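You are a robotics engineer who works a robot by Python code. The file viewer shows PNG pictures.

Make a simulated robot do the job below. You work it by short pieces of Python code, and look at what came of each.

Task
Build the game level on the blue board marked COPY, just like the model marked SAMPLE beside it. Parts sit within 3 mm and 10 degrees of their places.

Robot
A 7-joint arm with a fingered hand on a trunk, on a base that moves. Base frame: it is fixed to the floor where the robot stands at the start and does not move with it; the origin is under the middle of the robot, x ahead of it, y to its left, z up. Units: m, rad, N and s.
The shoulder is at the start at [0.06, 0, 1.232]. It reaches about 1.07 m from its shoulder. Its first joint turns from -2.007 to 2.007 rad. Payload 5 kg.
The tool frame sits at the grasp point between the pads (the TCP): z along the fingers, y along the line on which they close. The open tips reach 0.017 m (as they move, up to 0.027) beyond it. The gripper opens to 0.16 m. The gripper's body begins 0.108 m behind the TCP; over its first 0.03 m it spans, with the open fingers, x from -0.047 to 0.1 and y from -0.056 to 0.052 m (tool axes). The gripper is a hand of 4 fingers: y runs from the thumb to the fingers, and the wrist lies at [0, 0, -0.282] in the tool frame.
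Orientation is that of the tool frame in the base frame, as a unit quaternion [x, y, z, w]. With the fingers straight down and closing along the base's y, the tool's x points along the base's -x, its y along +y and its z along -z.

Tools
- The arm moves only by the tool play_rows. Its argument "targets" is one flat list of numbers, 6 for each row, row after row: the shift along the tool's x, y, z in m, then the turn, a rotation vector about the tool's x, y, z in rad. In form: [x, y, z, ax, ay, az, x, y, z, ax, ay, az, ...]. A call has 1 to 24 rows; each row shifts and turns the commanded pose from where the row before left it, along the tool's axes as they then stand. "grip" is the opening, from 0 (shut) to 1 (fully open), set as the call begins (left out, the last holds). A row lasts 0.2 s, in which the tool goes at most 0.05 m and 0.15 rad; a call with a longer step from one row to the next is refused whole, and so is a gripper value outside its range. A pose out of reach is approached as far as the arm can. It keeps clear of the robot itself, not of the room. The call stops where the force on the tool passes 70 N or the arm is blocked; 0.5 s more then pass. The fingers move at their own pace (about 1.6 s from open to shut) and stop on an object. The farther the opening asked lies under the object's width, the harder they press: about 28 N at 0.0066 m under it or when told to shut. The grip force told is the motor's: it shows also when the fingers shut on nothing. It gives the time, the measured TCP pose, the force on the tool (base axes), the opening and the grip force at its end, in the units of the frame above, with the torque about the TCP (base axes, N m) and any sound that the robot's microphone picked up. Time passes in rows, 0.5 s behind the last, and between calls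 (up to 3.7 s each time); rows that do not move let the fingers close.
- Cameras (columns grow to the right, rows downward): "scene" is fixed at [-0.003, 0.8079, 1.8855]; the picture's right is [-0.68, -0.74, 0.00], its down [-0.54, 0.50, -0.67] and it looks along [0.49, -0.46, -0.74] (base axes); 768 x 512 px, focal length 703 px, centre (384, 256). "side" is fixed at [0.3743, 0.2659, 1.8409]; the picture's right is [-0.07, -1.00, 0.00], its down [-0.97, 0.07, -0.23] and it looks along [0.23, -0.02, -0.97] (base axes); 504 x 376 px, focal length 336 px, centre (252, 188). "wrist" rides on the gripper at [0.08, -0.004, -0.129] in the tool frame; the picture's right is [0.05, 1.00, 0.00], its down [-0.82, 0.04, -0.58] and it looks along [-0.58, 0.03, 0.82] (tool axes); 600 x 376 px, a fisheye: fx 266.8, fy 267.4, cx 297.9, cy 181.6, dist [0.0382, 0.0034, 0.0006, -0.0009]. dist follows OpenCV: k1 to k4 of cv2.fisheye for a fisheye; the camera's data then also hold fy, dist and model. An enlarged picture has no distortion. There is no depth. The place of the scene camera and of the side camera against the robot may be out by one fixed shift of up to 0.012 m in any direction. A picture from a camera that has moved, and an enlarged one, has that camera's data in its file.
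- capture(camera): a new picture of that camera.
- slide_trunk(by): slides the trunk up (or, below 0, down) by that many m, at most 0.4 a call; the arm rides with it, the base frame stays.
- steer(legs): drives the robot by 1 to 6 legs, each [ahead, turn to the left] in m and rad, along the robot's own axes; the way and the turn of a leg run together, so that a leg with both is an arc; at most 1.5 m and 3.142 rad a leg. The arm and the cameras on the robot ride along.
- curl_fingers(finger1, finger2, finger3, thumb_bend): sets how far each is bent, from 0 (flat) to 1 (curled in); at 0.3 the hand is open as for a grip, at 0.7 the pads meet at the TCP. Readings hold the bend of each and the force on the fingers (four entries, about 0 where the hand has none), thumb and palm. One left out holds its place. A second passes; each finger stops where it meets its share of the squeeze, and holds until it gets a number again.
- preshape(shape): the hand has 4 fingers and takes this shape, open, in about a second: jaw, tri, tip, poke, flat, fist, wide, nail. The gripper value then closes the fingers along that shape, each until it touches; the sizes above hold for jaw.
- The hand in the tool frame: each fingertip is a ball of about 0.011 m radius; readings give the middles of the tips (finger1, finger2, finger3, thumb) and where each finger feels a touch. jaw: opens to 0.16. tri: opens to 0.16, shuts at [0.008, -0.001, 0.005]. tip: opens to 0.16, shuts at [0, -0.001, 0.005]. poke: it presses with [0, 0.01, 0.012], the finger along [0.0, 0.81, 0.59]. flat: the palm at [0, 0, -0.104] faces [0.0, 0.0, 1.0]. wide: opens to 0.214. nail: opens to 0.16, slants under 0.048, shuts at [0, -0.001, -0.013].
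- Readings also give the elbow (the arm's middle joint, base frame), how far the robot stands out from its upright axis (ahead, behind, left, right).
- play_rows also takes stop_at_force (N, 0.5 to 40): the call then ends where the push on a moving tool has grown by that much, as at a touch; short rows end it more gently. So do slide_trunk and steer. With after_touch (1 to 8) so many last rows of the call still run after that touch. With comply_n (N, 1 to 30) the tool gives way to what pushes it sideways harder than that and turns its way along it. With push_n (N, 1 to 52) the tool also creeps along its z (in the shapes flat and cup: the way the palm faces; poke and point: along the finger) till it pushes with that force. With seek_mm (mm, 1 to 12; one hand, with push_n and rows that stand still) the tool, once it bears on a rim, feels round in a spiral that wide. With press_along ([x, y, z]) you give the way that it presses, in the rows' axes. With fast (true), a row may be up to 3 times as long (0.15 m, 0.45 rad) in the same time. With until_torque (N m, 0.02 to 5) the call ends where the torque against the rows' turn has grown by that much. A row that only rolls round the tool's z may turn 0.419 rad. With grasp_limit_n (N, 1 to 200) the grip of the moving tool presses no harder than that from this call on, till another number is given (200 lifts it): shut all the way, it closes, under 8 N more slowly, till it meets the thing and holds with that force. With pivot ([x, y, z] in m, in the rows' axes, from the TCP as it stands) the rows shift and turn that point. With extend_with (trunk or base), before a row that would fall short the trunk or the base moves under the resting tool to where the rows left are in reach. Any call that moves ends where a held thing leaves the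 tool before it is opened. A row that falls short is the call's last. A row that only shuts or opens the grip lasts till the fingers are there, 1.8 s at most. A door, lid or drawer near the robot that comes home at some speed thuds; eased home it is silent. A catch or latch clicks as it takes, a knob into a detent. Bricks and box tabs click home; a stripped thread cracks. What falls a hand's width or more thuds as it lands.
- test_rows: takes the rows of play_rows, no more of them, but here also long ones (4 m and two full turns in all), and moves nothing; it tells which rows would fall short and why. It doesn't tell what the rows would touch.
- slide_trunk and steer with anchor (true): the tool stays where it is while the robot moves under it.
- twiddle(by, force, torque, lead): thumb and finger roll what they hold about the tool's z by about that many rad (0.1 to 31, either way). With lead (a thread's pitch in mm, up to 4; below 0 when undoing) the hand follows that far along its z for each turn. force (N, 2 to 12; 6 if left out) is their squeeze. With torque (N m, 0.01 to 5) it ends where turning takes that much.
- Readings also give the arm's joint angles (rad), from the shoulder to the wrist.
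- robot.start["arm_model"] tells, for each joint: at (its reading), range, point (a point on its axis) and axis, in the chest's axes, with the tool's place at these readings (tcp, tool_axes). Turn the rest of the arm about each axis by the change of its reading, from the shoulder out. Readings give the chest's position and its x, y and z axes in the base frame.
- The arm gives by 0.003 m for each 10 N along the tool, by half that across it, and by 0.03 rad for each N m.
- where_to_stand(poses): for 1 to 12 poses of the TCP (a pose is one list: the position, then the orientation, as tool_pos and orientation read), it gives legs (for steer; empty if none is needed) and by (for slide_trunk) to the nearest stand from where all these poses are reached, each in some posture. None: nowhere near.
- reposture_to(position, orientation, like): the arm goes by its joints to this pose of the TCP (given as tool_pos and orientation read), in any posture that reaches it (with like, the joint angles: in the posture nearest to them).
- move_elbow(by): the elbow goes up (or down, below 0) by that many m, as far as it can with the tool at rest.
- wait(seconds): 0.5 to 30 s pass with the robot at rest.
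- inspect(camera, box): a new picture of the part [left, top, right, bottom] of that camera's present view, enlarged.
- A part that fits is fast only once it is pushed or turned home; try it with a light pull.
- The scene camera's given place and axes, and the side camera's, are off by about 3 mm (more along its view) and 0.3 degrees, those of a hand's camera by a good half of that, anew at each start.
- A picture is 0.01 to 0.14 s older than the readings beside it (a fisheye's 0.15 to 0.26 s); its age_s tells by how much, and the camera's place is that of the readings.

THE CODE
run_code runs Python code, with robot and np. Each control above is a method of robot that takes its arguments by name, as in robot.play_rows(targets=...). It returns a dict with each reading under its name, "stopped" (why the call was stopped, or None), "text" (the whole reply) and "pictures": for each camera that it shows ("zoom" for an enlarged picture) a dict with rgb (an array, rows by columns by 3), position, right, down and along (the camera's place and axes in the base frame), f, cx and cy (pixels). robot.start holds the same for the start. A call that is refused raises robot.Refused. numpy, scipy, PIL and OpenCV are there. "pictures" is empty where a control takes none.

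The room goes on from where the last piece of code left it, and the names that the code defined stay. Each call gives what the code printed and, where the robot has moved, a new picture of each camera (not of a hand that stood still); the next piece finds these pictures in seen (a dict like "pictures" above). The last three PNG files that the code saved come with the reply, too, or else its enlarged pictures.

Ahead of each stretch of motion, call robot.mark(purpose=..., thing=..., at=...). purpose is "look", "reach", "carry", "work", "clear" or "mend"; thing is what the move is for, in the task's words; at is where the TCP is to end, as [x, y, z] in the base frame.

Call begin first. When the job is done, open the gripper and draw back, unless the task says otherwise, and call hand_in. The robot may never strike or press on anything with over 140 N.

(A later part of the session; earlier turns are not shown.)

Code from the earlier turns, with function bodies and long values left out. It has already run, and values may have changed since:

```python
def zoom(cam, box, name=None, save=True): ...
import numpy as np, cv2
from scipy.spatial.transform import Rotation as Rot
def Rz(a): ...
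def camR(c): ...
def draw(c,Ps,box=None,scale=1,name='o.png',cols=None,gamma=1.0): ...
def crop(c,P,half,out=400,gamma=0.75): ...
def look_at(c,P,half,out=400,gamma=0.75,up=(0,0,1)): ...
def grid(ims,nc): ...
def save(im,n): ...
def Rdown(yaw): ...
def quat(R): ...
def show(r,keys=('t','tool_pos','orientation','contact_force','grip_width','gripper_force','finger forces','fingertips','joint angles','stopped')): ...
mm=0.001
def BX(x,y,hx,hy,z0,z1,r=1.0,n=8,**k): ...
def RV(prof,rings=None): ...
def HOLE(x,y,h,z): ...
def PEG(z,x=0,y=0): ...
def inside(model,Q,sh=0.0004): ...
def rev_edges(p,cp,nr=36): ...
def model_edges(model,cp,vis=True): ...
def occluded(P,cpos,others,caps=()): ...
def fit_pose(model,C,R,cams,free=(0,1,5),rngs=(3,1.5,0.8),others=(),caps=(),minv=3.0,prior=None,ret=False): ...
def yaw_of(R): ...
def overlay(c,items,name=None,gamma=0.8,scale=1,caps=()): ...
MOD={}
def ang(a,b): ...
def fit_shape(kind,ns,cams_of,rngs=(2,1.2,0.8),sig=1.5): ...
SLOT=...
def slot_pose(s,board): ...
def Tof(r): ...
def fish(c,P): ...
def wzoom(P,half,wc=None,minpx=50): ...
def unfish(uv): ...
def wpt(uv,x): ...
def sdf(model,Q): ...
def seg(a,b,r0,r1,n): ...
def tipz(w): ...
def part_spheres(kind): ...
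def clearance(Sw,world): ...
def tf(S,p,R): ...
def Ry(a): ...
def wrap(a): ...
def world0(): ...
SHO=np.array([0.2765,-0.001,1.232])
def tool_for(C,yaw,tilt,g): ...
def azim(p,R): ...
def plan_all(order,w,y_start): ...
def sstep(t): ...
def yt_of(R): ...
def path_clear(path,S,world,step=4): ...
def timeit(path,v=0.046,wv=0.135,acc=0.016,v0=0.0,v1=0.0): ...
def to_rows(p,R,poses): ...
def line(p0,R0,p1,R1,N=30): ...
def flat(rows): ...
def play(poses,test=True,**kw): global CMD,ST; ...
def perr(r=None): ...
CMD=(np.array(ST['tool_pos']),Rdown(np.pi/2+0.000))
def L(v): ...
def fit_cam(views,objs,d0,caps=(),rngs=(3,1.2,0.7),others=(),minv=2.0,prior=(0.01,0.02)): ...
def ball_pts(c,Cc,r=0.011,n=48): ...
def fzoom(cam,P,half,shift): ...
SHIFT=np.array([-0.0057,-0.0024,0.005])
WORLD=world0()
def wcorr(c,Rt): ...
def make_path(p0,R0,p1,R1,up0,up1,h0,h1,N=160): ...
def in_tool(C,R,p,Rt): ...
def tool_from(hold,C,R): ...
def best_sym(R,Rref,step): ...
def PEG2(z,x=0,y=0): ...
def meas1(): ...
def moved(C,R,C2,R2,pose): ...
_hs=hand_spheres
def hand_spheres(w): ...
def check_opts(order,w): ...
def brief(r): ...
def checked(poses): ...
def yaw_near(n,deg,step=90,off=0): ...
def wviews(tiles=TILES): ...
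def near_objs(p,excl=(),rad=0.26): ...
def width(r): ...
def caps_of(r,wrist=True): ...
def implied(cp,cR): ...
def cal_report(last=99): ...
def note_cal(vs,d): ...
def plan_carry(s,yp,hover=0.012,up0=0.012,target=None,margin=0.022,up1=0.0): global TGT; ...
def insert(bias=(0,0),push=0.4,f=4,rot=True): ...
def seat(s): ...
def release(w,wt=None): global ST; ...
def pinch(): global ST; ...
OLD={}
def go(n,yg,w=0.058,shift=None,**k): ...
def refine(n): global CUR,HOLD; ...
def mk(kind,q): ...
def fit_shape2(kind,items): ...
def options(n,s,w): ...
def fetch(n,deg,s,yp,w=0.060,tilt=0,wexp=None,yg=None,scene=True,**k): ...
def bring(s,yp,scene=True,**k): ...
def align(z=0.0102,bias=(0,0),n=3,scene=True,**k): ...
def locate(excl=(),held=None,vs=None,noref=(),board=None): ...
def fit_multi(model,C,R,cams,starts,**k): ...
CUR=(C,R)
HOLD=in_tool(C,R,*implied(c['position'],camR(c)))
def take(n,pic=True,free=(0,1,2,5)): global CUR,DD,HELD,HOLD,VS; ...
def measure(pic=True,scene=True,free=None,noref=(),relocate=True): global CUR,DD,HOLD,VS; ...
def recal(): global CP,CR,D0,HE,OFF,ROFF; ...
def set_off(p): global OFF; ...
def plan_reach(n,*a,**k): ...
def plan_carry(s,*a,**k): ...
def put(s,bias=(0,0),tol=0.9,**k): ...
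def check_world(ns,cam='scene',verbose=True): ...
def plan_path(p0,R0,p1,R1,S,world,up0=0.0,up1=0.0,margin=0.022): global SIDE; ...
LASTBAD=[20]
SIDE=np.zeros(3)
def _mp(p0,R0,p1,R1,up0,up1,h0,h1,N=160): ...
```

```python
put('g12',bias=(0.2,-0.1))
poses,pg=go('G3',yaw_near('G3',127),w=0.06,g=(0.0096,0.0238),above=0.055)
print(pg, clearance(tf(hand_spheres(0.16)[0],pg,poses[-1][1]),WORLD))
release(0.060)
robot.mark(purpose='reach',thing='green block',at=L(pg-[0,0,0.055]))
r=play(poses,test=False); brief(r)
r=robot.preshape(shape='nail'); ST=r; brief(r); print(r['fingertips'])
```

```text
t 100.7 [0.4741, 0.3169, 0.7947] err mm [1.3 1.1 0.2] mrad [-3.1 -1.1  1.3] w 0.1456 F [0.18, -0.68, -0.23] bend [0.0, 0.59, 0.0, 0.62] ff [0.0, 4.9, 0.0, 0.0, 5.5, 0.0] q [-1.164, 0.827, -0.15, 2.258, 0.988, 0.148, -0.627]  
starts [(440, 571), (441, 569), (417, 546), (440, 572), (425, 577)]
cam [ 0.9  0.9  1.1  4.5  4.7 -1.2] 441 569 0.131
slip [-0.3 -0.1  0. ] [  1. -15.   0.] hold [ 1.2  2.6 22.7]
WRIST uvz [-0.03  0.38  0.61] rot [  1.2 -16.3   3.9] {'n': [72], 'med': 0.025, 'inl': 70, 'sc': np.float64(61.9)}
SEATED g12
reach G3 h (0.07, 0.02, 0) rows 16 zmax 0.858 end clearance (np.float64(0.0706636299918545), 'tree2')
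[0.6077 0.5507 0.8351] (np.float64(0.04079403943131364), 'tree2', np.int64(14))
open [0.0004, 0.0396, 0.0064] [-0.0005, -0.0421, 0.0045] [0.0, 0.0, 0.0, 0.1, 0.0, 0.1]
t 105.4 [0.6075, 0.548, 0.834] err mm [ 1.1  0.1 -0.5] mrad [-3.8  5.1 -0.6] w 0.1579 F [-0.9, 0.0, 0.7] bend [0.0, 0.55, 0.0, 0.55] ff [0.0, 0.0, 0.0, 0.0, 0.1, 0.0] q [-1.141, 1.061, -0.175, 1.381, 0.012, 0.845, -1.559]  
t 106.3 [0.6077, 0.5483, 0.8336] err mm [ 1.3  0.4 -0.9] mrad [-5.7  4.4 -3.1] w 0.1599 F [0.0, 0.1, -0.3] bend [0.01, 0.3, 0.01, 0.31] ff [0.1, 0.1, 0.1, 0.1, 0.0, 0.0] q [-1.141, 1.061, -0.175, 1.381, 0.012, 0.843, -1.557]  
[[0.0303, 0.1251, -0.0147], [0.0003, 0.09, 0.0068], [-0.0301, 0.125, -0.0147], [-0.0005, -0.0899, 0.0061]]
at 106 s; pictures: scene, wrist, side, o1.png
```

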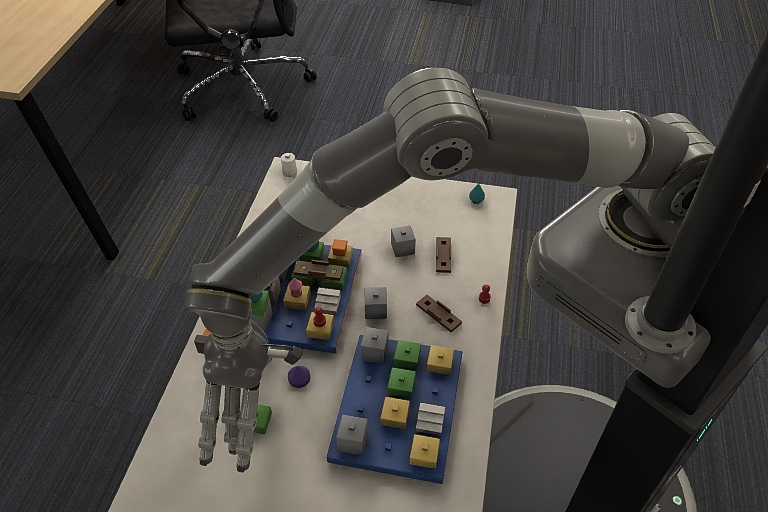

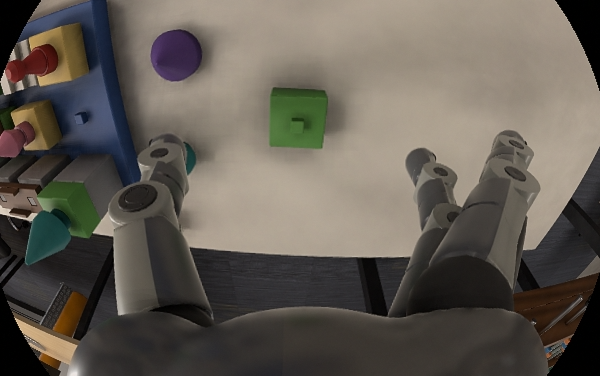

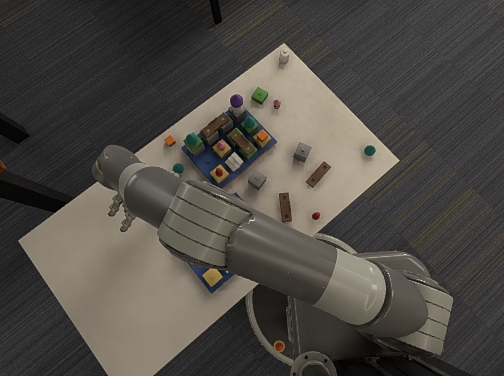

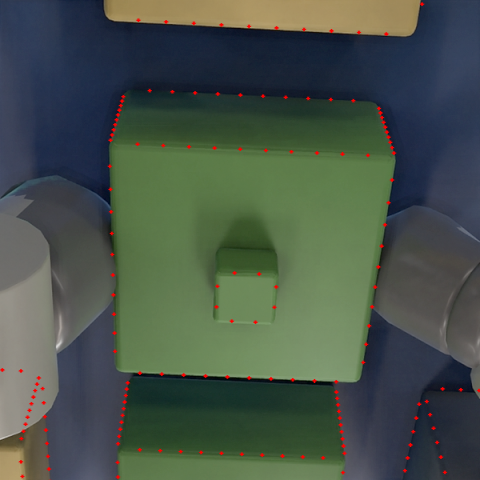

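```python
def audit(ns=None,side=False,update=False):
    Rc=WORLD['CB'][2]; out={}
    for n in ns or [k_ for k_ in WORLD if k_.endswith('_')]:
        m,C,R=WORLD[n]; ob=[o for k_,o in near_objs(C,[n],0.15).items()]
        cams=[fzoom('scene',C+[0,0,0.02],0.05,SHIFT)]+([fzoom('side',C+[0,0,0.02],0.05,SHIFT)] if side else [])
        rnd=SLOT[n[:-1]][0] in('tree','roof','pawn','gem')
        fr=((0,1,2) if side else (0,1))+(() if rnd else (5,))
        C2,R2,info=fit_pose(m,C,R,cams,free=fr,rngs=(1.5,1,0.7),others=ob,minv=1.5); Cs,Rs=slot_pose(n[:-1],WORLD['CB'][1:])
        print(n,'stored',((C-Cs)@Rc*1000).round(1),'seen',((C2-Cs)@Rc*1000).round(1),'yaw %.1f'%np.degrees(wrap(4*(yaw_of(R2)-yaw_of(Rs)))/4),info)
        out[n]=(m,C2,R2)
    return out
o=audit(side=False)
p,Rt=Tof(ST); wc=robot.capture(camera='wrist')['pictures']['wrist']
z=wcorr(wzoom(WORLD['G3'][1]+[0,0,0.015],0.04,wc,45),Rt)
(C,R,info),sc=fit_multi(MOD['G'],WORLD['G3'][1]+[0,0,-0.001],WORLD['G3'][2],[z],[Rt[:,0]*a*mm+Rt[:,1]*b*mm for a in(0,2,-2) for b in(0,2,-2)],free=(0,1,2,5),rngs=(2,1.2,0.7),minv=1.2)
pi,Ri=implied(z['position'],camR(z)); print((C-WORLD['G3'][1])*1000,info,'in tool',in_tool(C+[0,0,0.0238],R,pi,Ri)[0]*1000,(pi-p)*1000)
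zs=fzoom('scene',WORLD['CB'][1]+[0,0,0.04],0.14,SHIFT); save(zs['rgb'],'o1.png')
```

```text
y03_ stored [0.3 0.2 0. ] seen [0.1 0.4 0. ] yaw -0.1 {'n': [95], 'med': 0.074, 'inl': 77}
k23_ stored [-0.   0.4  0. ] seen [0.1 0.4 0. ] yaw 0.1 {'n': [97], 'med': 0.076, 'inl': 90}
s01_ stored [ 0.3 -0.4  0. ] seen [-0.4 -0.3  0. ] yaw 0.0 {'n': [100], 'med': 0.124, 'inl': 67}
y00_ stored [0.  0.4 0. ] seen [-0.1 -0.1  0. ] yaw -0.2 {'n': [86], 'med': 0.069, 'inl': 75}
g13_ stored [0.  0.2 0. ] seen [-0.1  0.4  0. ] yaw 0.1 {'n': [93], 'med': 0.086, 'inl': 87}
k20_ stored [0.4 0.2 0. ] seen [-0.4 -0.   0. ] yaw 0.1 {'n': [96], 'med': 0.048, 'inl': 87}
y11_ stored [-0.1  0.5  0. ] seen [-0.5  0.1  0. ] yaw 0.2 {'n': [96], 'med': 0.071, 'inl': 90}
g12_ stored [-0.   0.4  0. ] seen [-0.5  0.1  0. ] yaw 0.4 {'n': [97], 'med': 0.078, 'inl': 91}
[ 0.8742 -0.8007 -0.7974] {'n': [78], 'med': 0.071, 'inl': 76, 'sc': np.float64(60.1)} in tool [-0.5456 -0.0321 60.8307] [0.5112 1.515  1.2664]
at 106 s; pictures: o1.png
```

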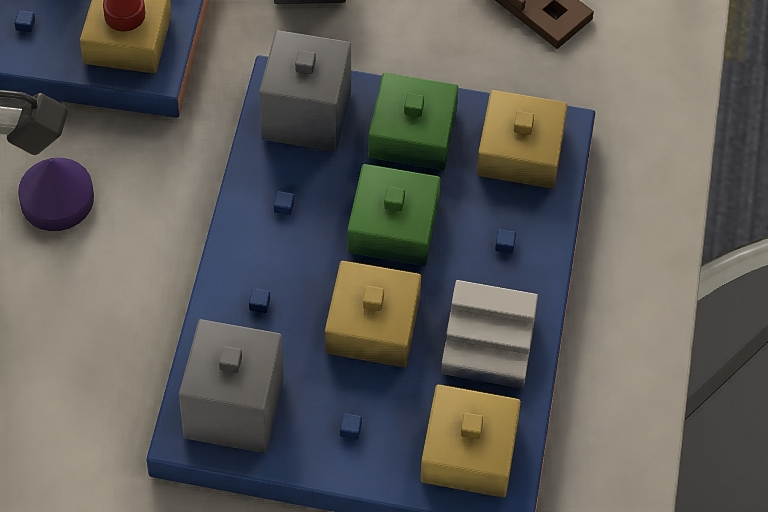

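```python
for n,v in o.items(): WORLD[n]=(v[0],(v[1]+WORLD[n][1])/2,WORLD[n][2])
p1=CMD[0]+[0,0,-0.036]+CMD[1][:,0]*(-0.0005)
ln=line(*CMD,p1,CMD[1],101); poses=[ln[int(100*sstep((i+1)/8))] for i in range(8)]
r=play(poses+[poses[-1]],test=False,grip=0.020/0.16); brief(r); print(r['fingertips'])
p,Rt=Tof(ST); z=wcorr(zoom('wrist',[245,100,355,210]),Rt)
(C,R,info),sc=fit_multi(MOD['G'],WORLD['G3'][1]+[0,0,-0.001],WORLD['G3'][2],[z],[Rt[:,0]*a*mm+Rt[:,1]*b*mm for a in(0,2,-2) for b in(0,2,-2)],free=(0,1,2,5),rngs=(2,1.2,0.7),minv=1.2)
pi,Ri=implied(z['position'],camR(z)); print((C-WORLD['G3'][1])*1000,info,'in tool',in_tool(C+[0,0,0.0238],R,pi,Ri)[0]*1000,(pi-p)*1000)
im1=draw(z,[ball_pts(z,pi+Ri@np.array(ST['fingertips'][i]))[0] for i in(1,3)],None,1,None,gamma=0.7)
zs=fzoom('side',p,0.05,SHIFT); im2=look_at(zs,p,0.06,600)['rgb']
save(np.hstack([im1,im2]),'o1.png')
```

```text
t 108.6 [0.6089, 0.5491, 0.7985] err mm [ 2.1  0.9 -0. ] mrad [-5.7  4.4 -3.1] w 0.0367 F [0.7, -0.3, 0.5] bend [0.01, 0.7, 0.01, 0.45] ff [0.0, 0.0, 0.0, 0.0, 0.1, 0.0] q [-1.129, 1.133, -0.159, 1.344, 0.021, 0.801, -1.543]  
[[0.0303, 0.1251, -0.0147], [-0.0005, 0.0216, -0.0105], [-0.0301, 0.125, -0.0147], [-0.0001, -0.0317, -0.0141]]
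[ 0.9594  0.0087 -1.7006] {'n': [76], 'med': 0.069, 'inl': 73, 'sc': np.float64(57.6)} in tool [ 0.4435  0.8011 24.4879] [ 0.6408  1.2934 -0.8834]
at 109 s; pictures: scene, wrist, side, o1.png
```

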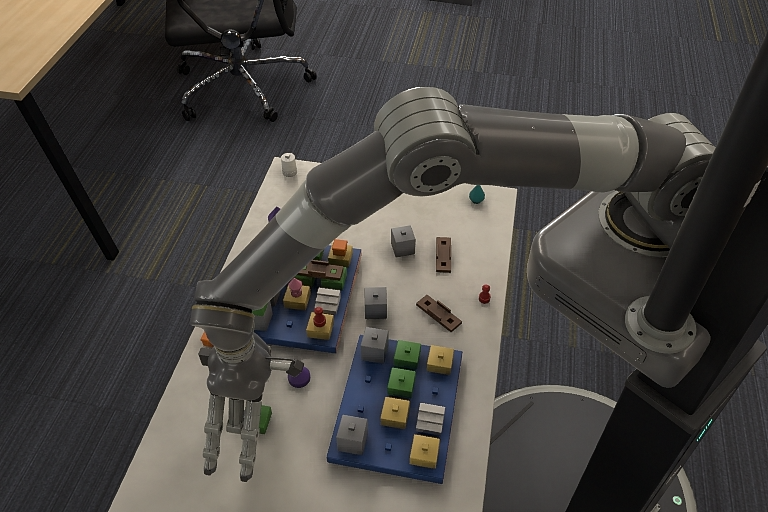

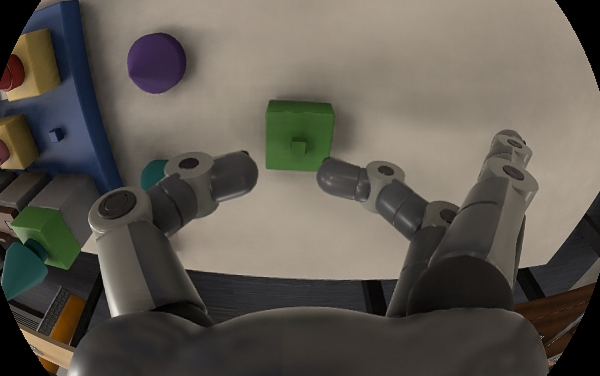

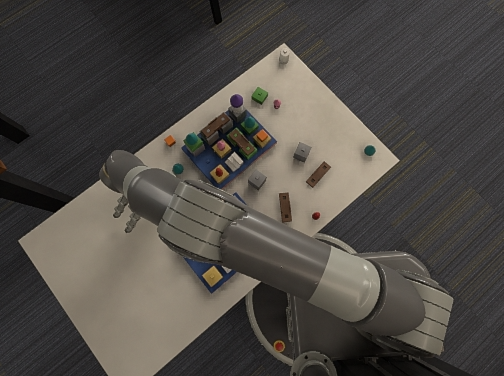

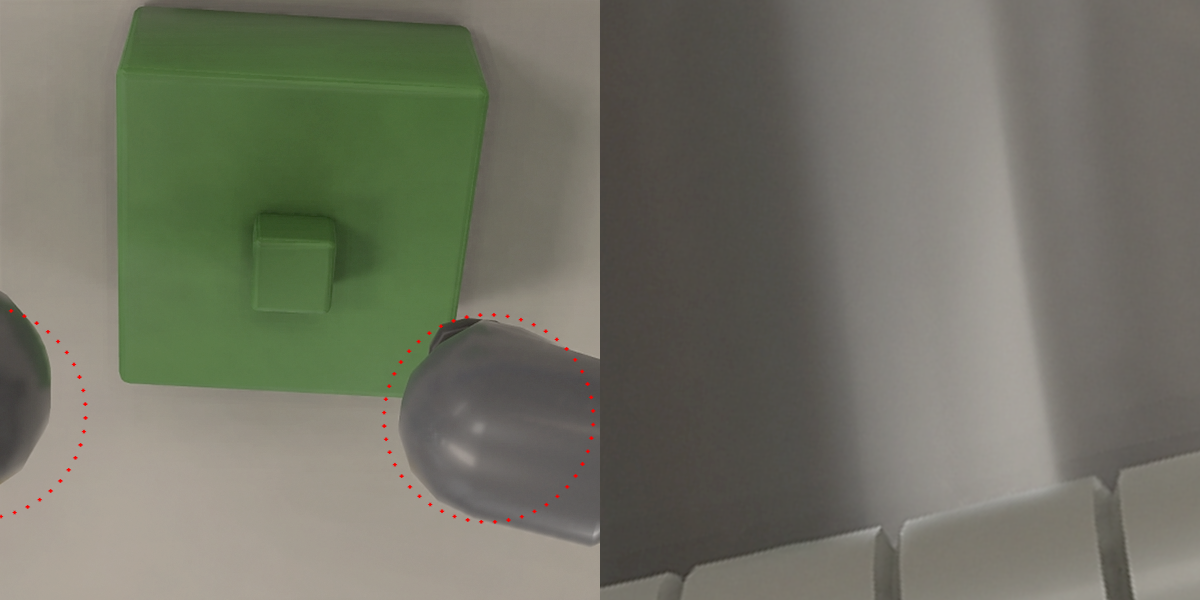

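```python
p1=CMD[0]+[0,0,-0.014]
ln=line(*CMD,p1,CMD[1],101); poses=[ln[int(100*sstep((i+1)/3))] for i in range(3)]
r=play(poses+[poses[-1]]*2,test=False); brief(r); print(r['fingertips'])
def look_peg():
    p,Rt=Tof(ST); z=wcorr(zoom('wrist',[245,100,355,210]),Rt)
    (C,R,info),sc=fit_multi(MOD['G'],WORLD['G3'][1]+[0.001,0,-0.001],WORLD['G3'][2],[z],[Rt[:,0]*a*mm+Rt[:,1]*b*mm for a in(0,2,-2) for b in(0,)],free=(0,1,2,5),rngs=(2,1.2,0.7),minv=1.2,caps=[(p+Rt@np.array(ST['fingertips'][i])+Rt[:,1]*s*k_*mm,0.013) for i,s in((1,1),(3,-1)) for k_ in(0,10,20)])
    pi,Ri=implied(z['position'],camR(z)); print((C-WORLD['G3'][1])*1000,info,'top in tool',in_tool(C+[0,0,0.0238],R,pi,Ri)[0]*1000,(pi-p)*1000)
    im1=draw(z,[ball_pts(z,pi+Ri@np.array(ST['fingertips'][i]))[0] for i in(1,3)],None,1,None,gamma=0.7); save(im1,'o1.png')
    return C,R,pi,Ri
look_peg();
```

```text
t 110.1 [0.6085, 0.5491, 0.7846] err mm [1.7 0.9 0.1] mrad [-5.7  4.4 -3.1] w 0.0193 F [-0.19, 0.32, -0.15] bend [0.01, 0.71, 0.01, 0.56] ff [0.0, 0.1, 0.0, 0.0, 0.0, 0.0] q [-1.126, 1.161, -0.154, 1.326, 0.024, 0.785, -1.534]  
[[0.0303, 0.1251, -0.0147], [-0.0003, 0.0199, -0.0122], [-0.0303, 0.1234, -0.0135], [0.0, -0.0235, -0.0142]]
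[ 0.5475 -1.466  -1.5322] {'n': [63], 'med': 0.083, 'inl': 61, 'sc': np.float64(47.2)} top in tool [ 0.2009 -0.4425 10.9805] [-0.3862  0.6413 -0.3221]
at 110 s; pictures: scene, wrist, side, o1.png
```

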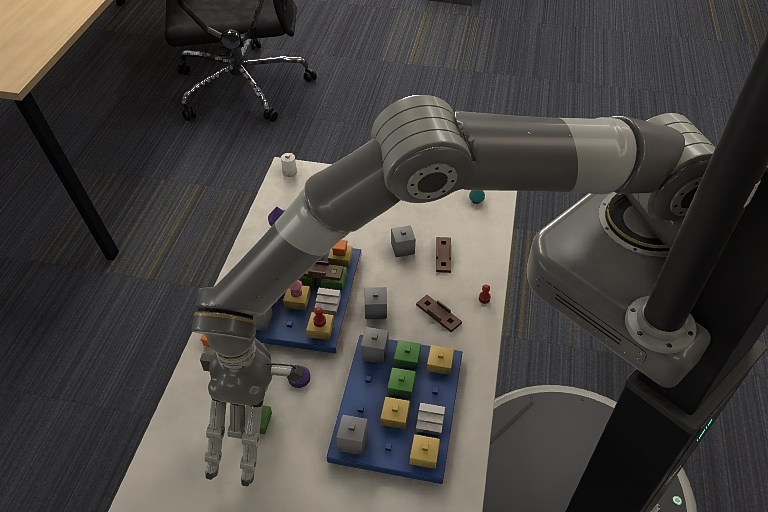

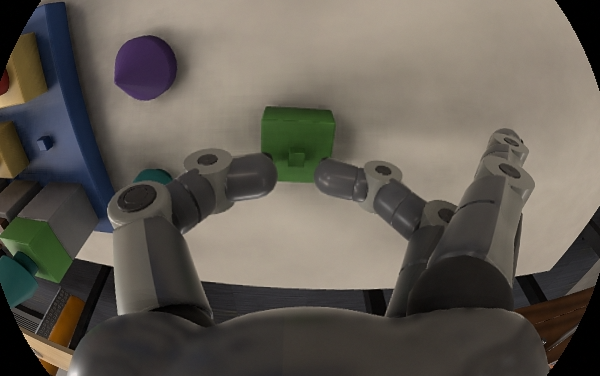

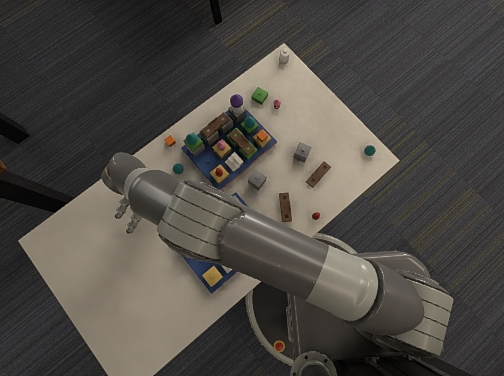

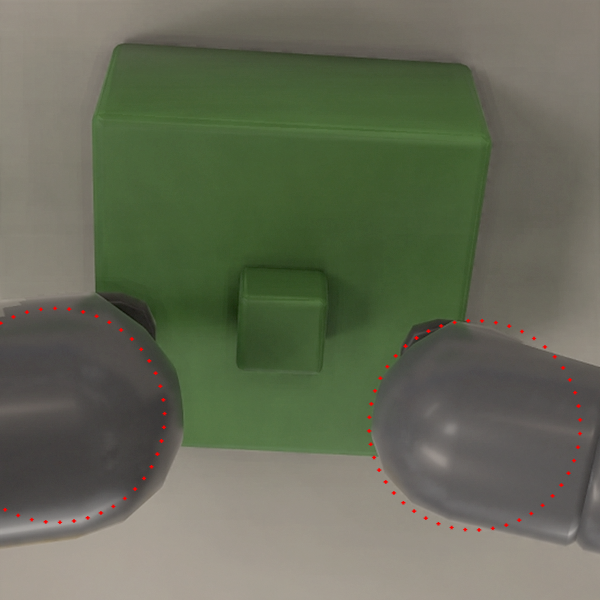

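```python
p0_,R0_=CMD
poses=[(p0_+R0_[:,1]*0.0012*min(1,i/2)+[0,0,-z*mm],R0_) for i,z in zip(range(1,9),[3,6,8,9.2,10.4,11.6,12.6])]
r=play(poses,test=False,stop_at_force=1.5); brief(r); print(r['fingertips'],r.get('touch'))
r=robot.play_rows(targets=[0.0]*6*5,grip=0.0,grasp_limit_n=6,push_n=3); ST=r; print(r['text'])
C,R,pi,Ri=look_peg()
```

```text
STOPPED stopped in row 7: the force on the tool changed by as much as was asked; the commanded pose now lies on the row's line, as far along as the tool got
t 112.3 [0.6074, 0.5507, 0.7731] err mm [0. 0. 0.] mrad [0. 0. 0.] w 0.0203 F [-0.5, -0.5, 0.6] bend [0.01, 0.71, 0.01, 0.56] ff [0.0, 0.2, 0.1, 0.0, 1.1, 0.0] q [-1.126, 1.187, -0.148, 1.309, 0.026, 0.775, -1.527] stopped in row 7: the force on the tool changed by as much as was asked; the commanded pose now lies on the row's line, as far along as the tool got 
[[0.0303, 0.1251, -0.0147], [-0.0003, 0.0199, -0.0122], [-0.0303, 0.1234, -0.0135], [0.0, -0.0235, -0.0142]] [None, None, None, [-0.0002, -0.023, -0.001]]
t: 114.6
tool_pos: [0.6068, 0.55, 0.7715]
orientation: [-0.316, 0.949, -0.002, -0.003]
contact_force: [-0.3, 0.7, 2.6]
mean force: [-0.37, 0.32, 2.56]
wrist_torque: [0.01, -0.01, 0.0]
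grip_width: 0.0044
gripper_force: 5.8
shape: nail
bend: [0.2, 0.74, 0.13, 0.59]
finger forces: [0.0, 4.6, 0.1, 0.1, 4.2, 0.1]
fingertips: [[0.0303, 0.1034, 0.0003], [-0.0001, 0.0115, -0.0112], [-0.0306, 0.1116, -0.0039], [-0.0006, -0.016, -0.0136]]
touch: [-, [-0.0004, 0.0043, -0.0081], -, [-0.0004, -0.0089, -0.0071]]
joint angles: [-1.126, 1.187, -0.148, 1.307, 0.024, 0.775, -1.527]
elbow: [0.4439, 0.3319, 1.3396]
joints allow a turn about the tool's z of: [5.236, -1.92]
trunk travel left (down, up): [-0.841, 0.149]
robot x, y, heading: [0.2168, 0.0005, 0.001]
stands out: [0.457, 0.302, 0.676, 0.345]
chest position: [0.217, 0.0002, 1.2319]
chest axes: [[1.0, 0.0, 0.0001], [0.0, 1.0, -0.0002], [-0.0001, 0.0002, 1.0]]
[ 0.1395 -1.1989 -2.1745] {'n': [52], 'med': 0.065, 'inl': 51, 'sc': np.float64(41.1)} top in tool [ 0.5967 -1.8034 -1.311 ] [ 0.3823  1.2806 -0.1606]
at 115 s; pictures: scene, wrist, side, o1.png
```

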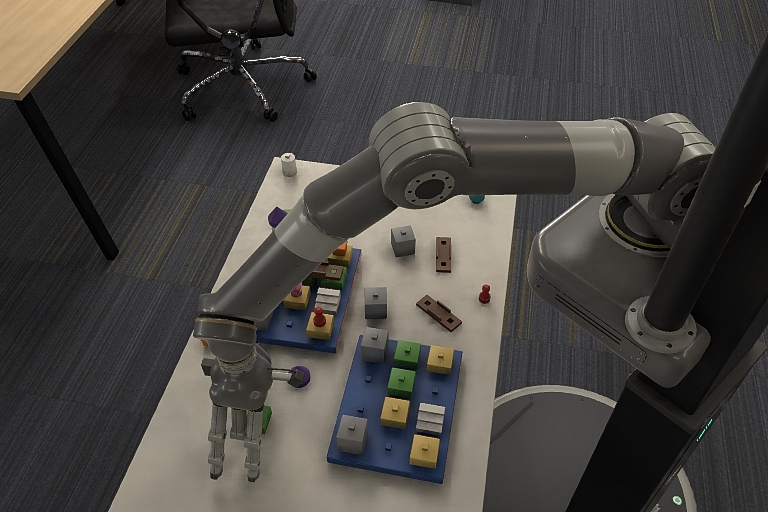

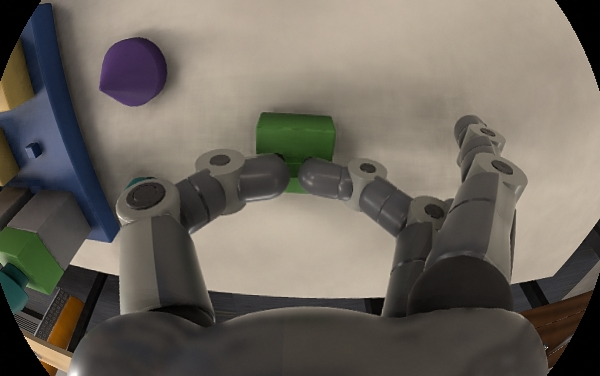

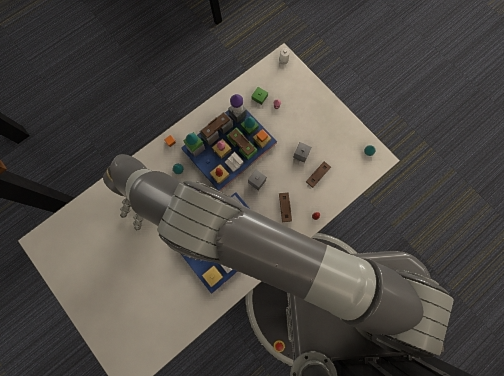

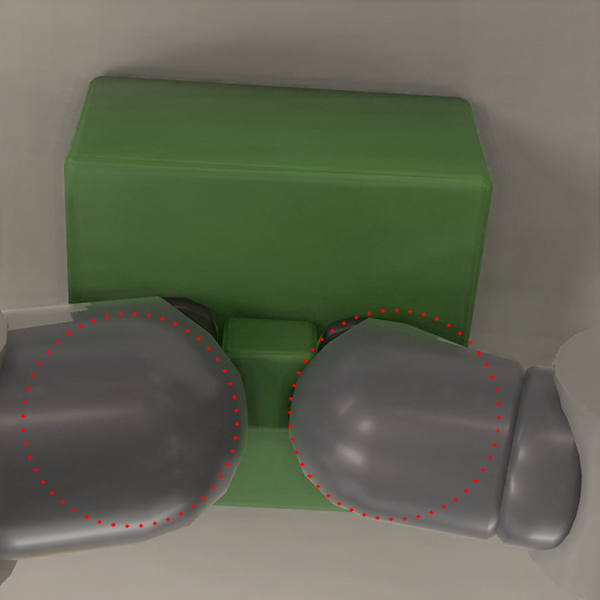

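```python
CMD=(np.r_[poses[-1][0][:2],ST['tool_pos'][2]-0.0008],R0_)
HELD='G'; HOLD=in_tool(C,R,pi,Ri); OLD['G3']=WORLD.pop('G3')
robot.mark(purpose='carry',thing='green block',at=L(slot_pose('g02',WORLD['CB'][1:])[0]+[0,0,0.0225]))
poses=[(CMD[0]+[0,0,z*mm],CMD[1]) for z in (4,11,19,24)]
r=play(poses+[poses[-1]],test=False); brief(r); print(r['fingertips'],r.get('touch'))
def caps_nail(r,wrist=True):
    f=np.array(r['fingertips']); S=[]
    for i,s in((1,1),(3,-1)):
        S+=[seg(f[i],f[i]+[0,s*0.026,-0.006],0.0125,0.013,5),seg(f[i]+[0,s*0.026,-0.006],(0,s*0.065,-0.05),0.014,0.016,6),seg((0,s*0.065,-0.05),(0,s*0.037,-0.11),0.016,0.016,6)]
    for i in (0,2): S.append(seg(f[i],(0.03-0.03*i,0.04,-0.11),0.015,0.021,14))
    H=_hs(0.01)[0]; S=np.vstack(S+[H[52:-5] if wrist else H[52:]])
    return [(s[:3],s[3]+0.001) for s in tf(S,*Tof(r))]
caps_tip=caps_of; caps_of=caps_nail
p,Rt=Tof(ST); z=wcorr(zoom('wrist',[240,95,360,215]),Rt); pi,Ri=implied(z['position'],camR(z))
(C,R,info),sc=fit_multi(MOD['G'],pi+Ri@HOLD[0],Ri@HOLD[1],[z],[Rt[:,0]*a*mm+Rt[:,1]*b*mm for a in(0,2,-2) for b in(0,2,-2)],free=range(6),rngs=(2,1.2,0.7),minv=1.2,caps=caps_of(ST))
H=in_tool(C,R,pi,Ri); print(info,(H[0]-HOLD[0])*1000,Rot.from_matrix(H[1]@HOLD[1].T).as_rotvec()*1000)
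overlay(z,[(MOD['G'],C,R)],'o1.png',gamma=0.7);
```

```text
t 115.8 [0.6072, 0.5501, 0.7962] err mm [1.2 1.  1.5] mrad [-5.7  4.4 -3.1] w 0.0025 F [0.4, -0.4, 0.1] bend [0.25, 0.74, 0.26, 0.86] ff [0.0, 4.8, 0.0, 0.0, 4.8, 0.0] q [-1.126, 1.138, -0.15, 1.339, 0.01, 0.796, -1.531]  
[[0.0297, 0.0968, 0.0037], [-0.0001, 0.0101, -0.0125], [-0.0297, 0.0953, 0.0038], [-0.0006, -0.016, -0.0136]] [None, [0.0009, 0.0023, -0.0036], None, [0.0009, -0.0069, -0.0032]]
{'n': [50], 'med': 0.048, 'inl': 49, 'sc': np.float64(43.3)} [ 0.075  -0.2191  2.8494] [-7.1081  1.4184 -6.1516]
at 116 s; pictures: scene, wrist, side, o1.png
```

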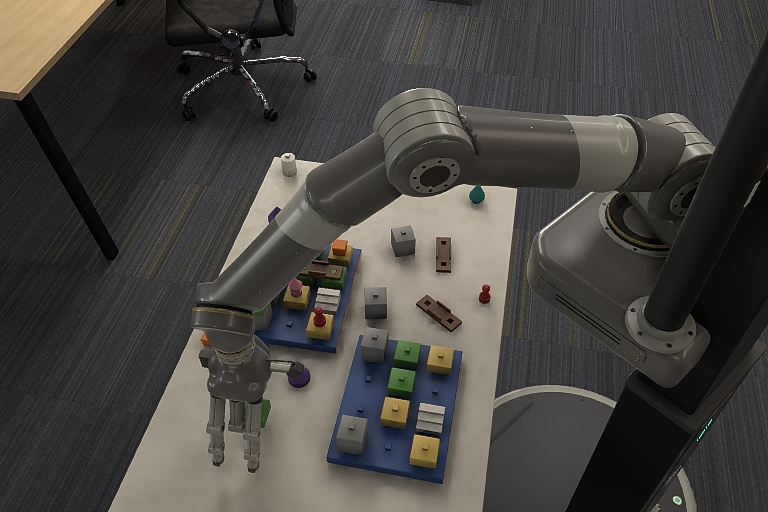

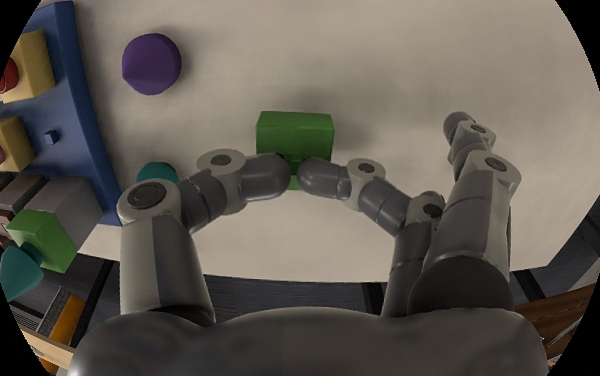

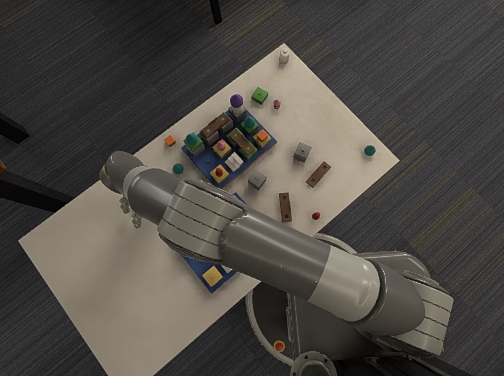

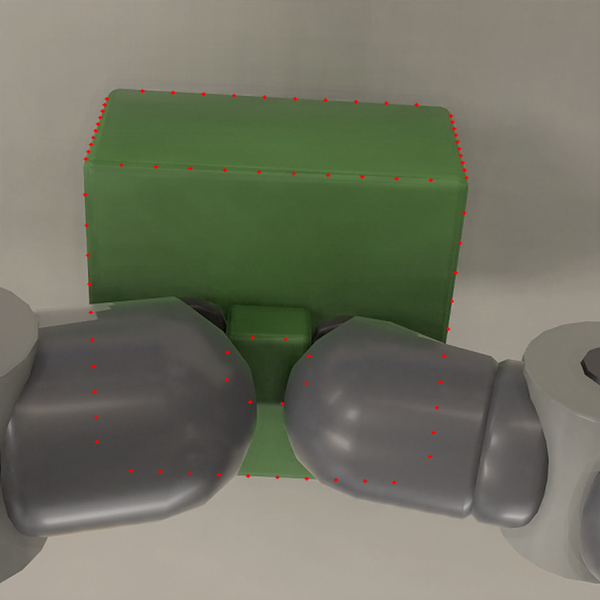

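```python
HOLD=H
hand_tip=hand_spheres
def hand_nail(w):
    S=[]; y=max(w,0)/2+0.012
    for s in(1,-1): S+=[seg((0,s*y,-0.012),(0,s*(y+0.026),-0.018),0.0125,0.013,4),seg((0,s*(y+0.026),-0.018),(0,s*0.065,-0.05),0.014,0.016,5),seg((0,s*0.065,-0.05),(0,s*0.037,-0.11),0.016,0.016,5)]
    H=_hs(0.01)[0]
    S+=[H[28:52]]+[np.vstack([seg((x,0.094,0.0056),(x,0.07,-0.05),0.0125,0.015,6),[[x,0.110,-0.003,0.0125]]]) for x in(0.03,-0.03)]+[H[52:]]
    return np.vstack(S),28
hand_spheres=hand_nail
_ti=timeit
def timeit(path,**k): return _ti(path,v=0.036,wv=0.11,acc=0.009)
poses,pe=plan_carry('g02',216,up0=0.0,hover=0.014,up1=0.012); timeit=_ti
r=play(poses+[poses[-1]]*3,test=False); brief(r); print(r['fingertips'],r.get('touch')); assert not r['stopped']
measure(); cal_report(1)
```

```text
carry g02 yaw -144.3 h (0.1, 0.07, 0) rows 20 zmax 0.873 seat clearance (np.float64(0.0045244190510768546), 'g12_', np.int64(18))
t 120.6 [0.4237, 0.2806, 0.8129] err mm [2.4 1.1 1.3] mrad [0.5 3.  2.3] w 0.0024 F [-0.01, 0.09, -0.35] bend [0.26, 0.74, 0.26, 0.86] ff [0.0, 4.7, 0.0, 0.0, 4.7, 0.1] q [-1.136, 0.749, -0.038, 2.438, -0.417, -0.065, -2.21]  
[[0.0305, 0.0955, 0.0041], [-0.0001, 0.0101, -0.0125], [-0.0304, 0.0947, 0.0037], [-0.0006, -0.016, -0.0136]] [None, [0.0009, 0.0028, -0.003], None, [0.0005, -0.007, -0.0027]]
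starts [(450, 557), (452, 558), (450, 556), (448, 556), (452, 557)]
cam [ -1.6  -0.9   1.4  -1.3  -2.4 -10.5] 452 558 0.121
slip [-0.1 -0.  -0.1] [ -6. -26.   4.] hold [ 0.5 -2.  25.2]
WRIST uvz [-0.13 -1.13 15.29] rot [ -6.5  28.8 -11.3] {'n': [51], 'med': 0.041, 'inl': 51, 'sc': np.float64(42.9)}
SCENE uvz [-0.35 -1.32 15.29] {'n': [53], 'med': 0.115, 'inl': 45}
yaw -145 [0.422 0.281 0.813] vs cmd [0.4 1.3 1.8] [ 1.4  2.  -7.2] vs meas [-2.   0.3  0.5] [ 0.9 -1.  -9.6]
at 121 s; pictures: scene, wrist, side, o1.png
```

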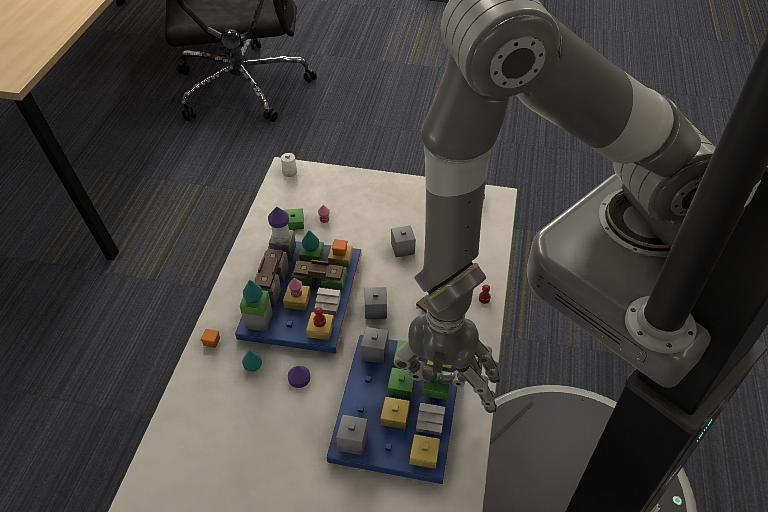

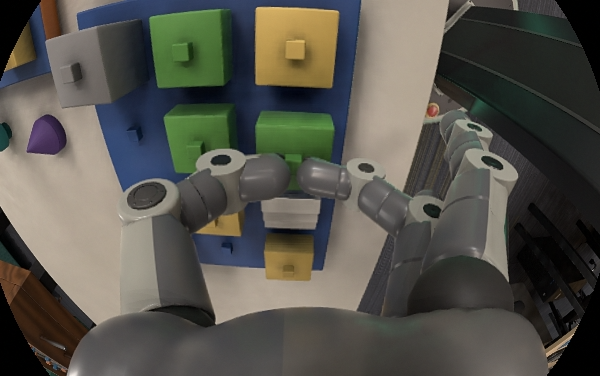

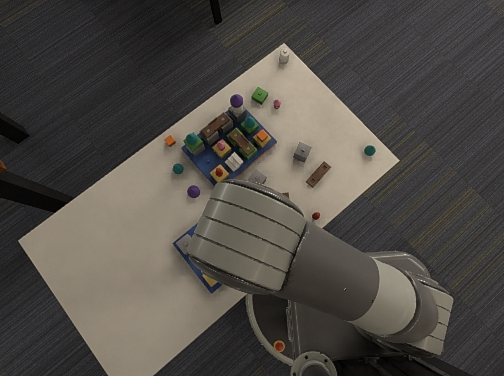

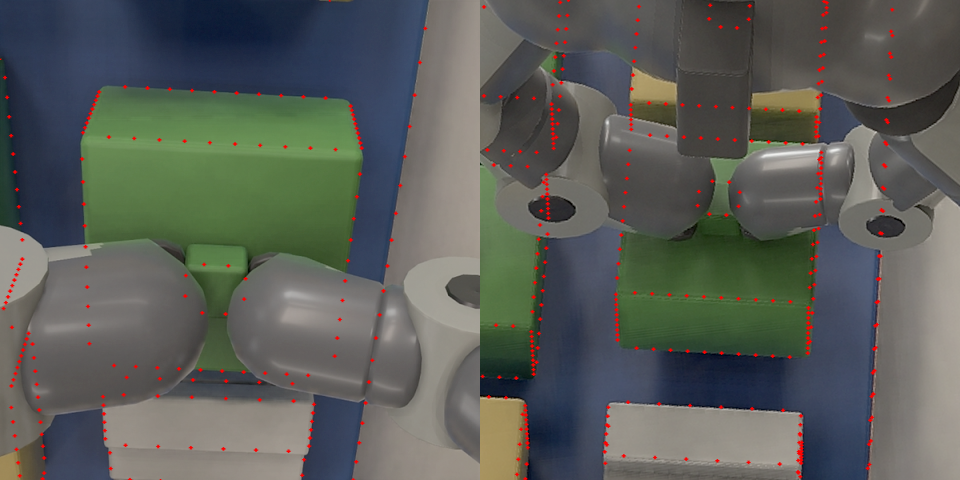

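```python
CUR=(CUR[0],Rot.from_rotvec(WORLD['CB'][2]@np.array([-0.005,0.008,-0.010])).as_matrix()@TGT[1])
r=insert(bias=(0.1,0.15),f=3); print(r['fingertips'],r.get('touch')); measure()
```

```text
STOPPED stopped in row 10: the force on the tool changed by as much as was asked; the commanded pose now lies on the row's line, as far along as the tool got
t 123.1 [0.4229, 0.2809, 0.7968] err mm [0. 0. 0.] mrad [0. 0. 0.] w 0.0024 F [-0.81, 0.25, 2.28] bend [0.26, 0.74, 0.26, 0.86] ff [0.1, 5.6, 0.0, 0.0, 5.4, 0.0] q [-1.169, 0.799, -0.063, 2.414, -0.408, -0.094, -2.199] stopped in row 10: the force on the tool changed by as much as was asked; the commanded pose now lies on the row's line, as far along as the tool got 
[[0.0305, 0.0955, 0.0041], [-0.0001, 0.0101, -0.0125], [-0.0304, 0.0947, 0.0037], [-0.0006, -0.016, -0.0136]] [None, [0.0003, 0.0033, -0.0032], None, [0.0008, -0.007, -0.0019]]
cam [-0.4 -1.4  1.  -1.4  1.  -1.1] 438 530 0.125
slip [-0.3 -0.1  0.1] [ 6. -9.  3.] hold [ 0.2 -2.1 25.3]
WRIST uvz [-0.16  0.4  -0.1 ] rot [-1.  28.5  4.1] {'n': [49], 'med': 0.032, 'inl': 49, 'sc': np.float64(41.0)}
SCENE uvz [-0.43  0.31 -0.1 ] {'n': [53], 'med': 0.113, 'inl': 40}
at 123 s; pictures: scene, wrist, side, o1.png
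```

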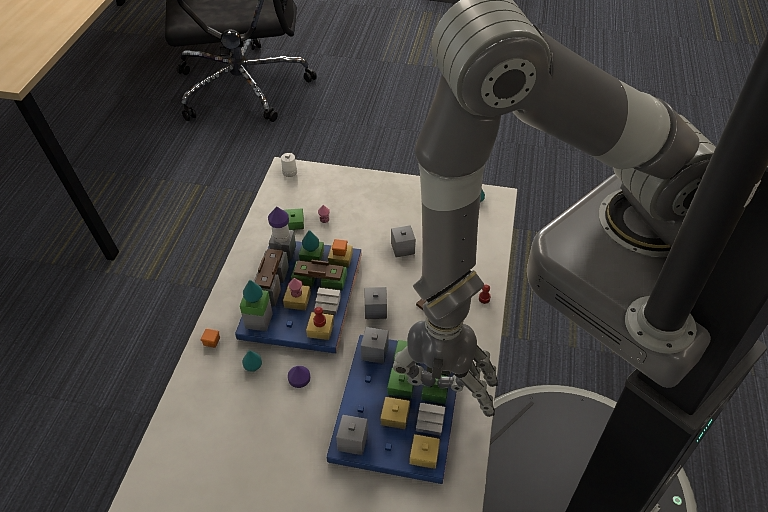

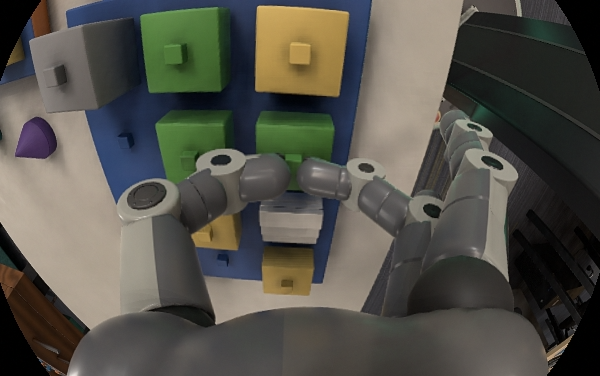

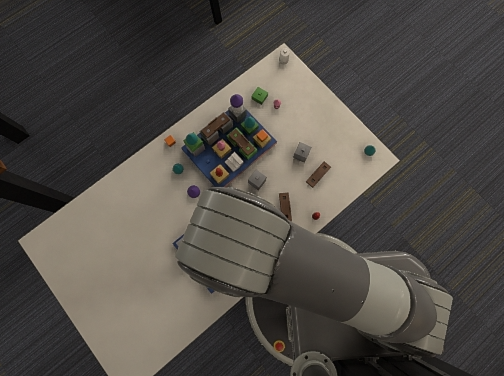

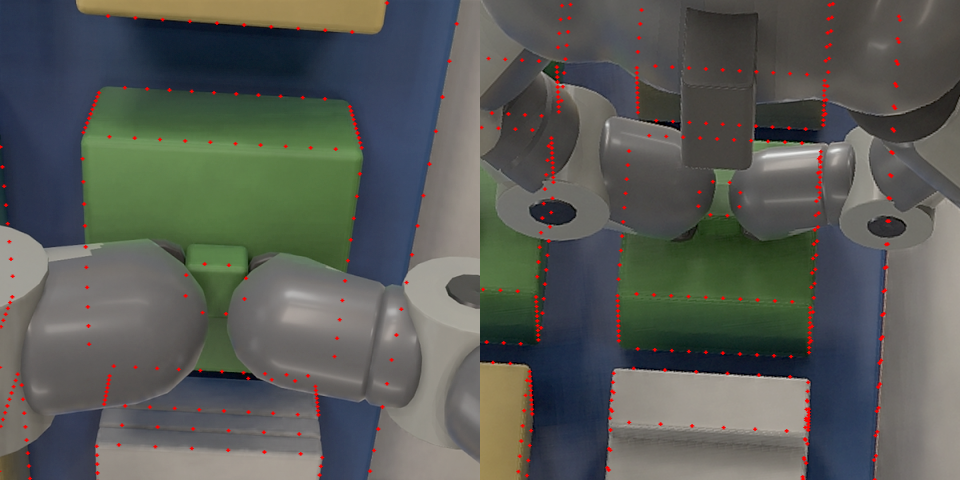

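```python
seat('g02')
def after_stop(prev):
    "commanded pose after a force stop on a vertical line"
    global CMD
    CMD=(np.r_[prev[0][:2],ST['tool_pos'][2]-0.0008],prev[1])
print(CMD[0])
CMD=(np.array(ST['tool_pos'])-[0.0019,0.0011,0.0008],CMD[1])
robot.mark(purpose='clear',thing='green block',at=L(CMD[0]+[0,0,0.04]))
poses=[CMD]+[(CMD[0]+[0,0,z*mm],CMD[1]) for z in (6,20,34,42)]
r=play(poses,test=False,grip=0.020/0.16); brief(r); print(r['fingertips'])
hand_spheres=hand_tip; caps_of=caps_tip; IDLE2=True
poses,pg=go('K3',yaw_near('K3',150),w=0.06,up0=0.0); IDLE2=False
robot.mark(purpose='reach',thing='grey block',at=L(pg))
r=play(poses,test=False,grip=0.06/0.16,grasp_limit_n=10); brief(r); print(r['fingertips'])
```

```text
[0.4229 0.2809 0.7968]
t 125.4 [0.4243, 0.2818, 0.8384] err mm [3.3 2.  0.4] mrad [0. 0. 0.] w 0.0201 F [0.2, 0.6, 0.2] bend [0.03, 0.71, 0.01, 0.55] ff [0.0, 0.1, 0.0, 0.1, 0.1, 0.0] q [-1.108, 0.661, -0.005, 2.461, -0.463, 0.019, -2.22]  
[[0.0293, 0.1221, -0.0114], [0.0001, 0.02, -0.0114], [-0.0303, 0.1237, -0.0136], [0.0002, -0.0234, -0.0138]]
reach K3 h (0.04, 0.07, -0.05) rows 13 zmax 0.868 end clearance (np.float64(0.027803585395700495), 'b1')
t 128.5 [0.7358, 0.0685, 0.796] err mm [3.3 2.2 1.3] mrad [-0.7 -2.7 -2.1] w 0.0581 F [-0.2, -0.2, -0.7] bend [0.03, 0.57, 0.01, 0.43] ff [0.0, 0.0, 0.0, 0.0, 0.1, 0.0] q [-0.093, 0.881, 0.063, 2.004, -0.265, 0.3, -2.381]  
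[[0.0293, 0.1221, -0.0114], [0.0001, 0.0407, -0.0035], [-0.0303, 0.1237, -0.0136], [0.0002, -0.0422, -0.0061]]
at 128 s; pictures: scene, wrist, side
```

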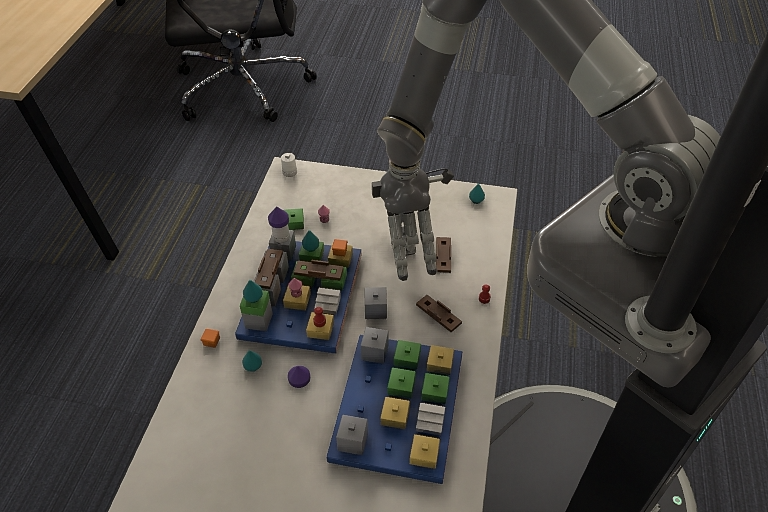

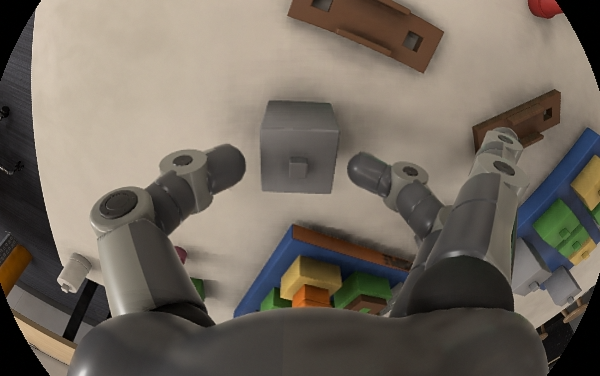

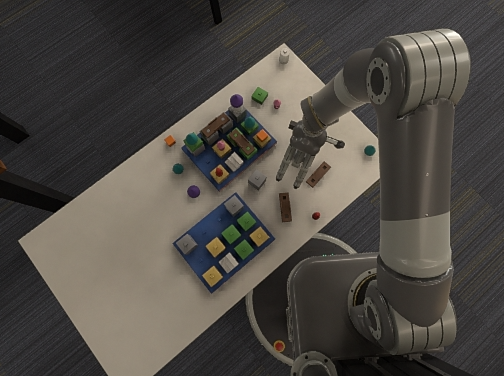

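```python
CMD=(CMD[0]+[0.0014,0.0013,0.0008],CMD[1])
r=robot.curl_fingers(finger1=0.0,finger2=0.55,finger3=0.0,thumb_bend=0.55); ST=r; print(r['fingertips'],r['finger forces'])
assert r['fingertips'][1][2]>0.003 and r['fingertips'][3][2]>0.002
r=pinch(); assert abs(width(r)-0.040)<0.005 and r['finger forces'][1]>2
info=take('K3'); assert info['inl']>40
bring('k22',216)
```

```text
[[0.0302, 0.1165, -0.0083], [-0.0004, 0.0325, 0.0003], [-0.03, 0.1257, -0.016], [0.0005, -0.0405, 0.003]] [0.1, 0.1, 0.0, 0.1, 0.0, 0.0]
Traceback (most recent call last):
  File "code72", line 4, in <module>
    assert r['fingertips'][1][2]>0.003 and r['fingertips'][3][2]>0.002
           ^^^^^^^^^^^^^^^^^^^^^^^^^^^^^^^^^^^^^^^^^^^^^^^^^^^^^^^^^^^
AssertionError
at 130 s; pictures: scene, wrist, side
```

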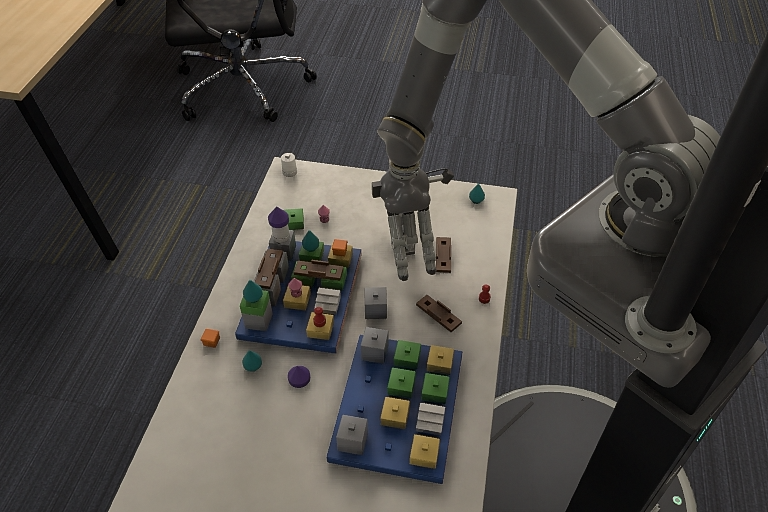

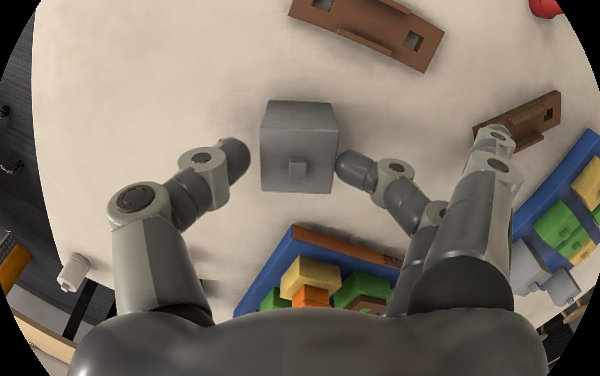

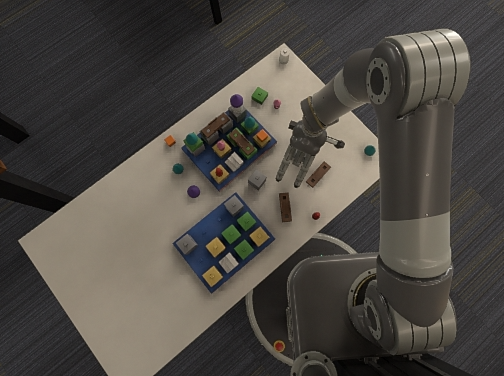

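```python
r=robot.wait(seconds=0.5); ST=r; print(r['fingertips'],r['finger forces'],r['bend'],r['shape'],r['grip_width'])
```

```text
[[0.0302, 0.1165, -0.0083], [-0.0005, 0.0339, 0.0025], [-0.03, 0.1257, -0.016], [-0.0001, -0.0429, 0.0047]] [0.0, 0.1, 0.1, 0.0, 0.0, 0.0] [0.07, 0.59, 0.0, 0.55] fingers 0.1486
at 130 s; pictures: scene, wrist, side
```

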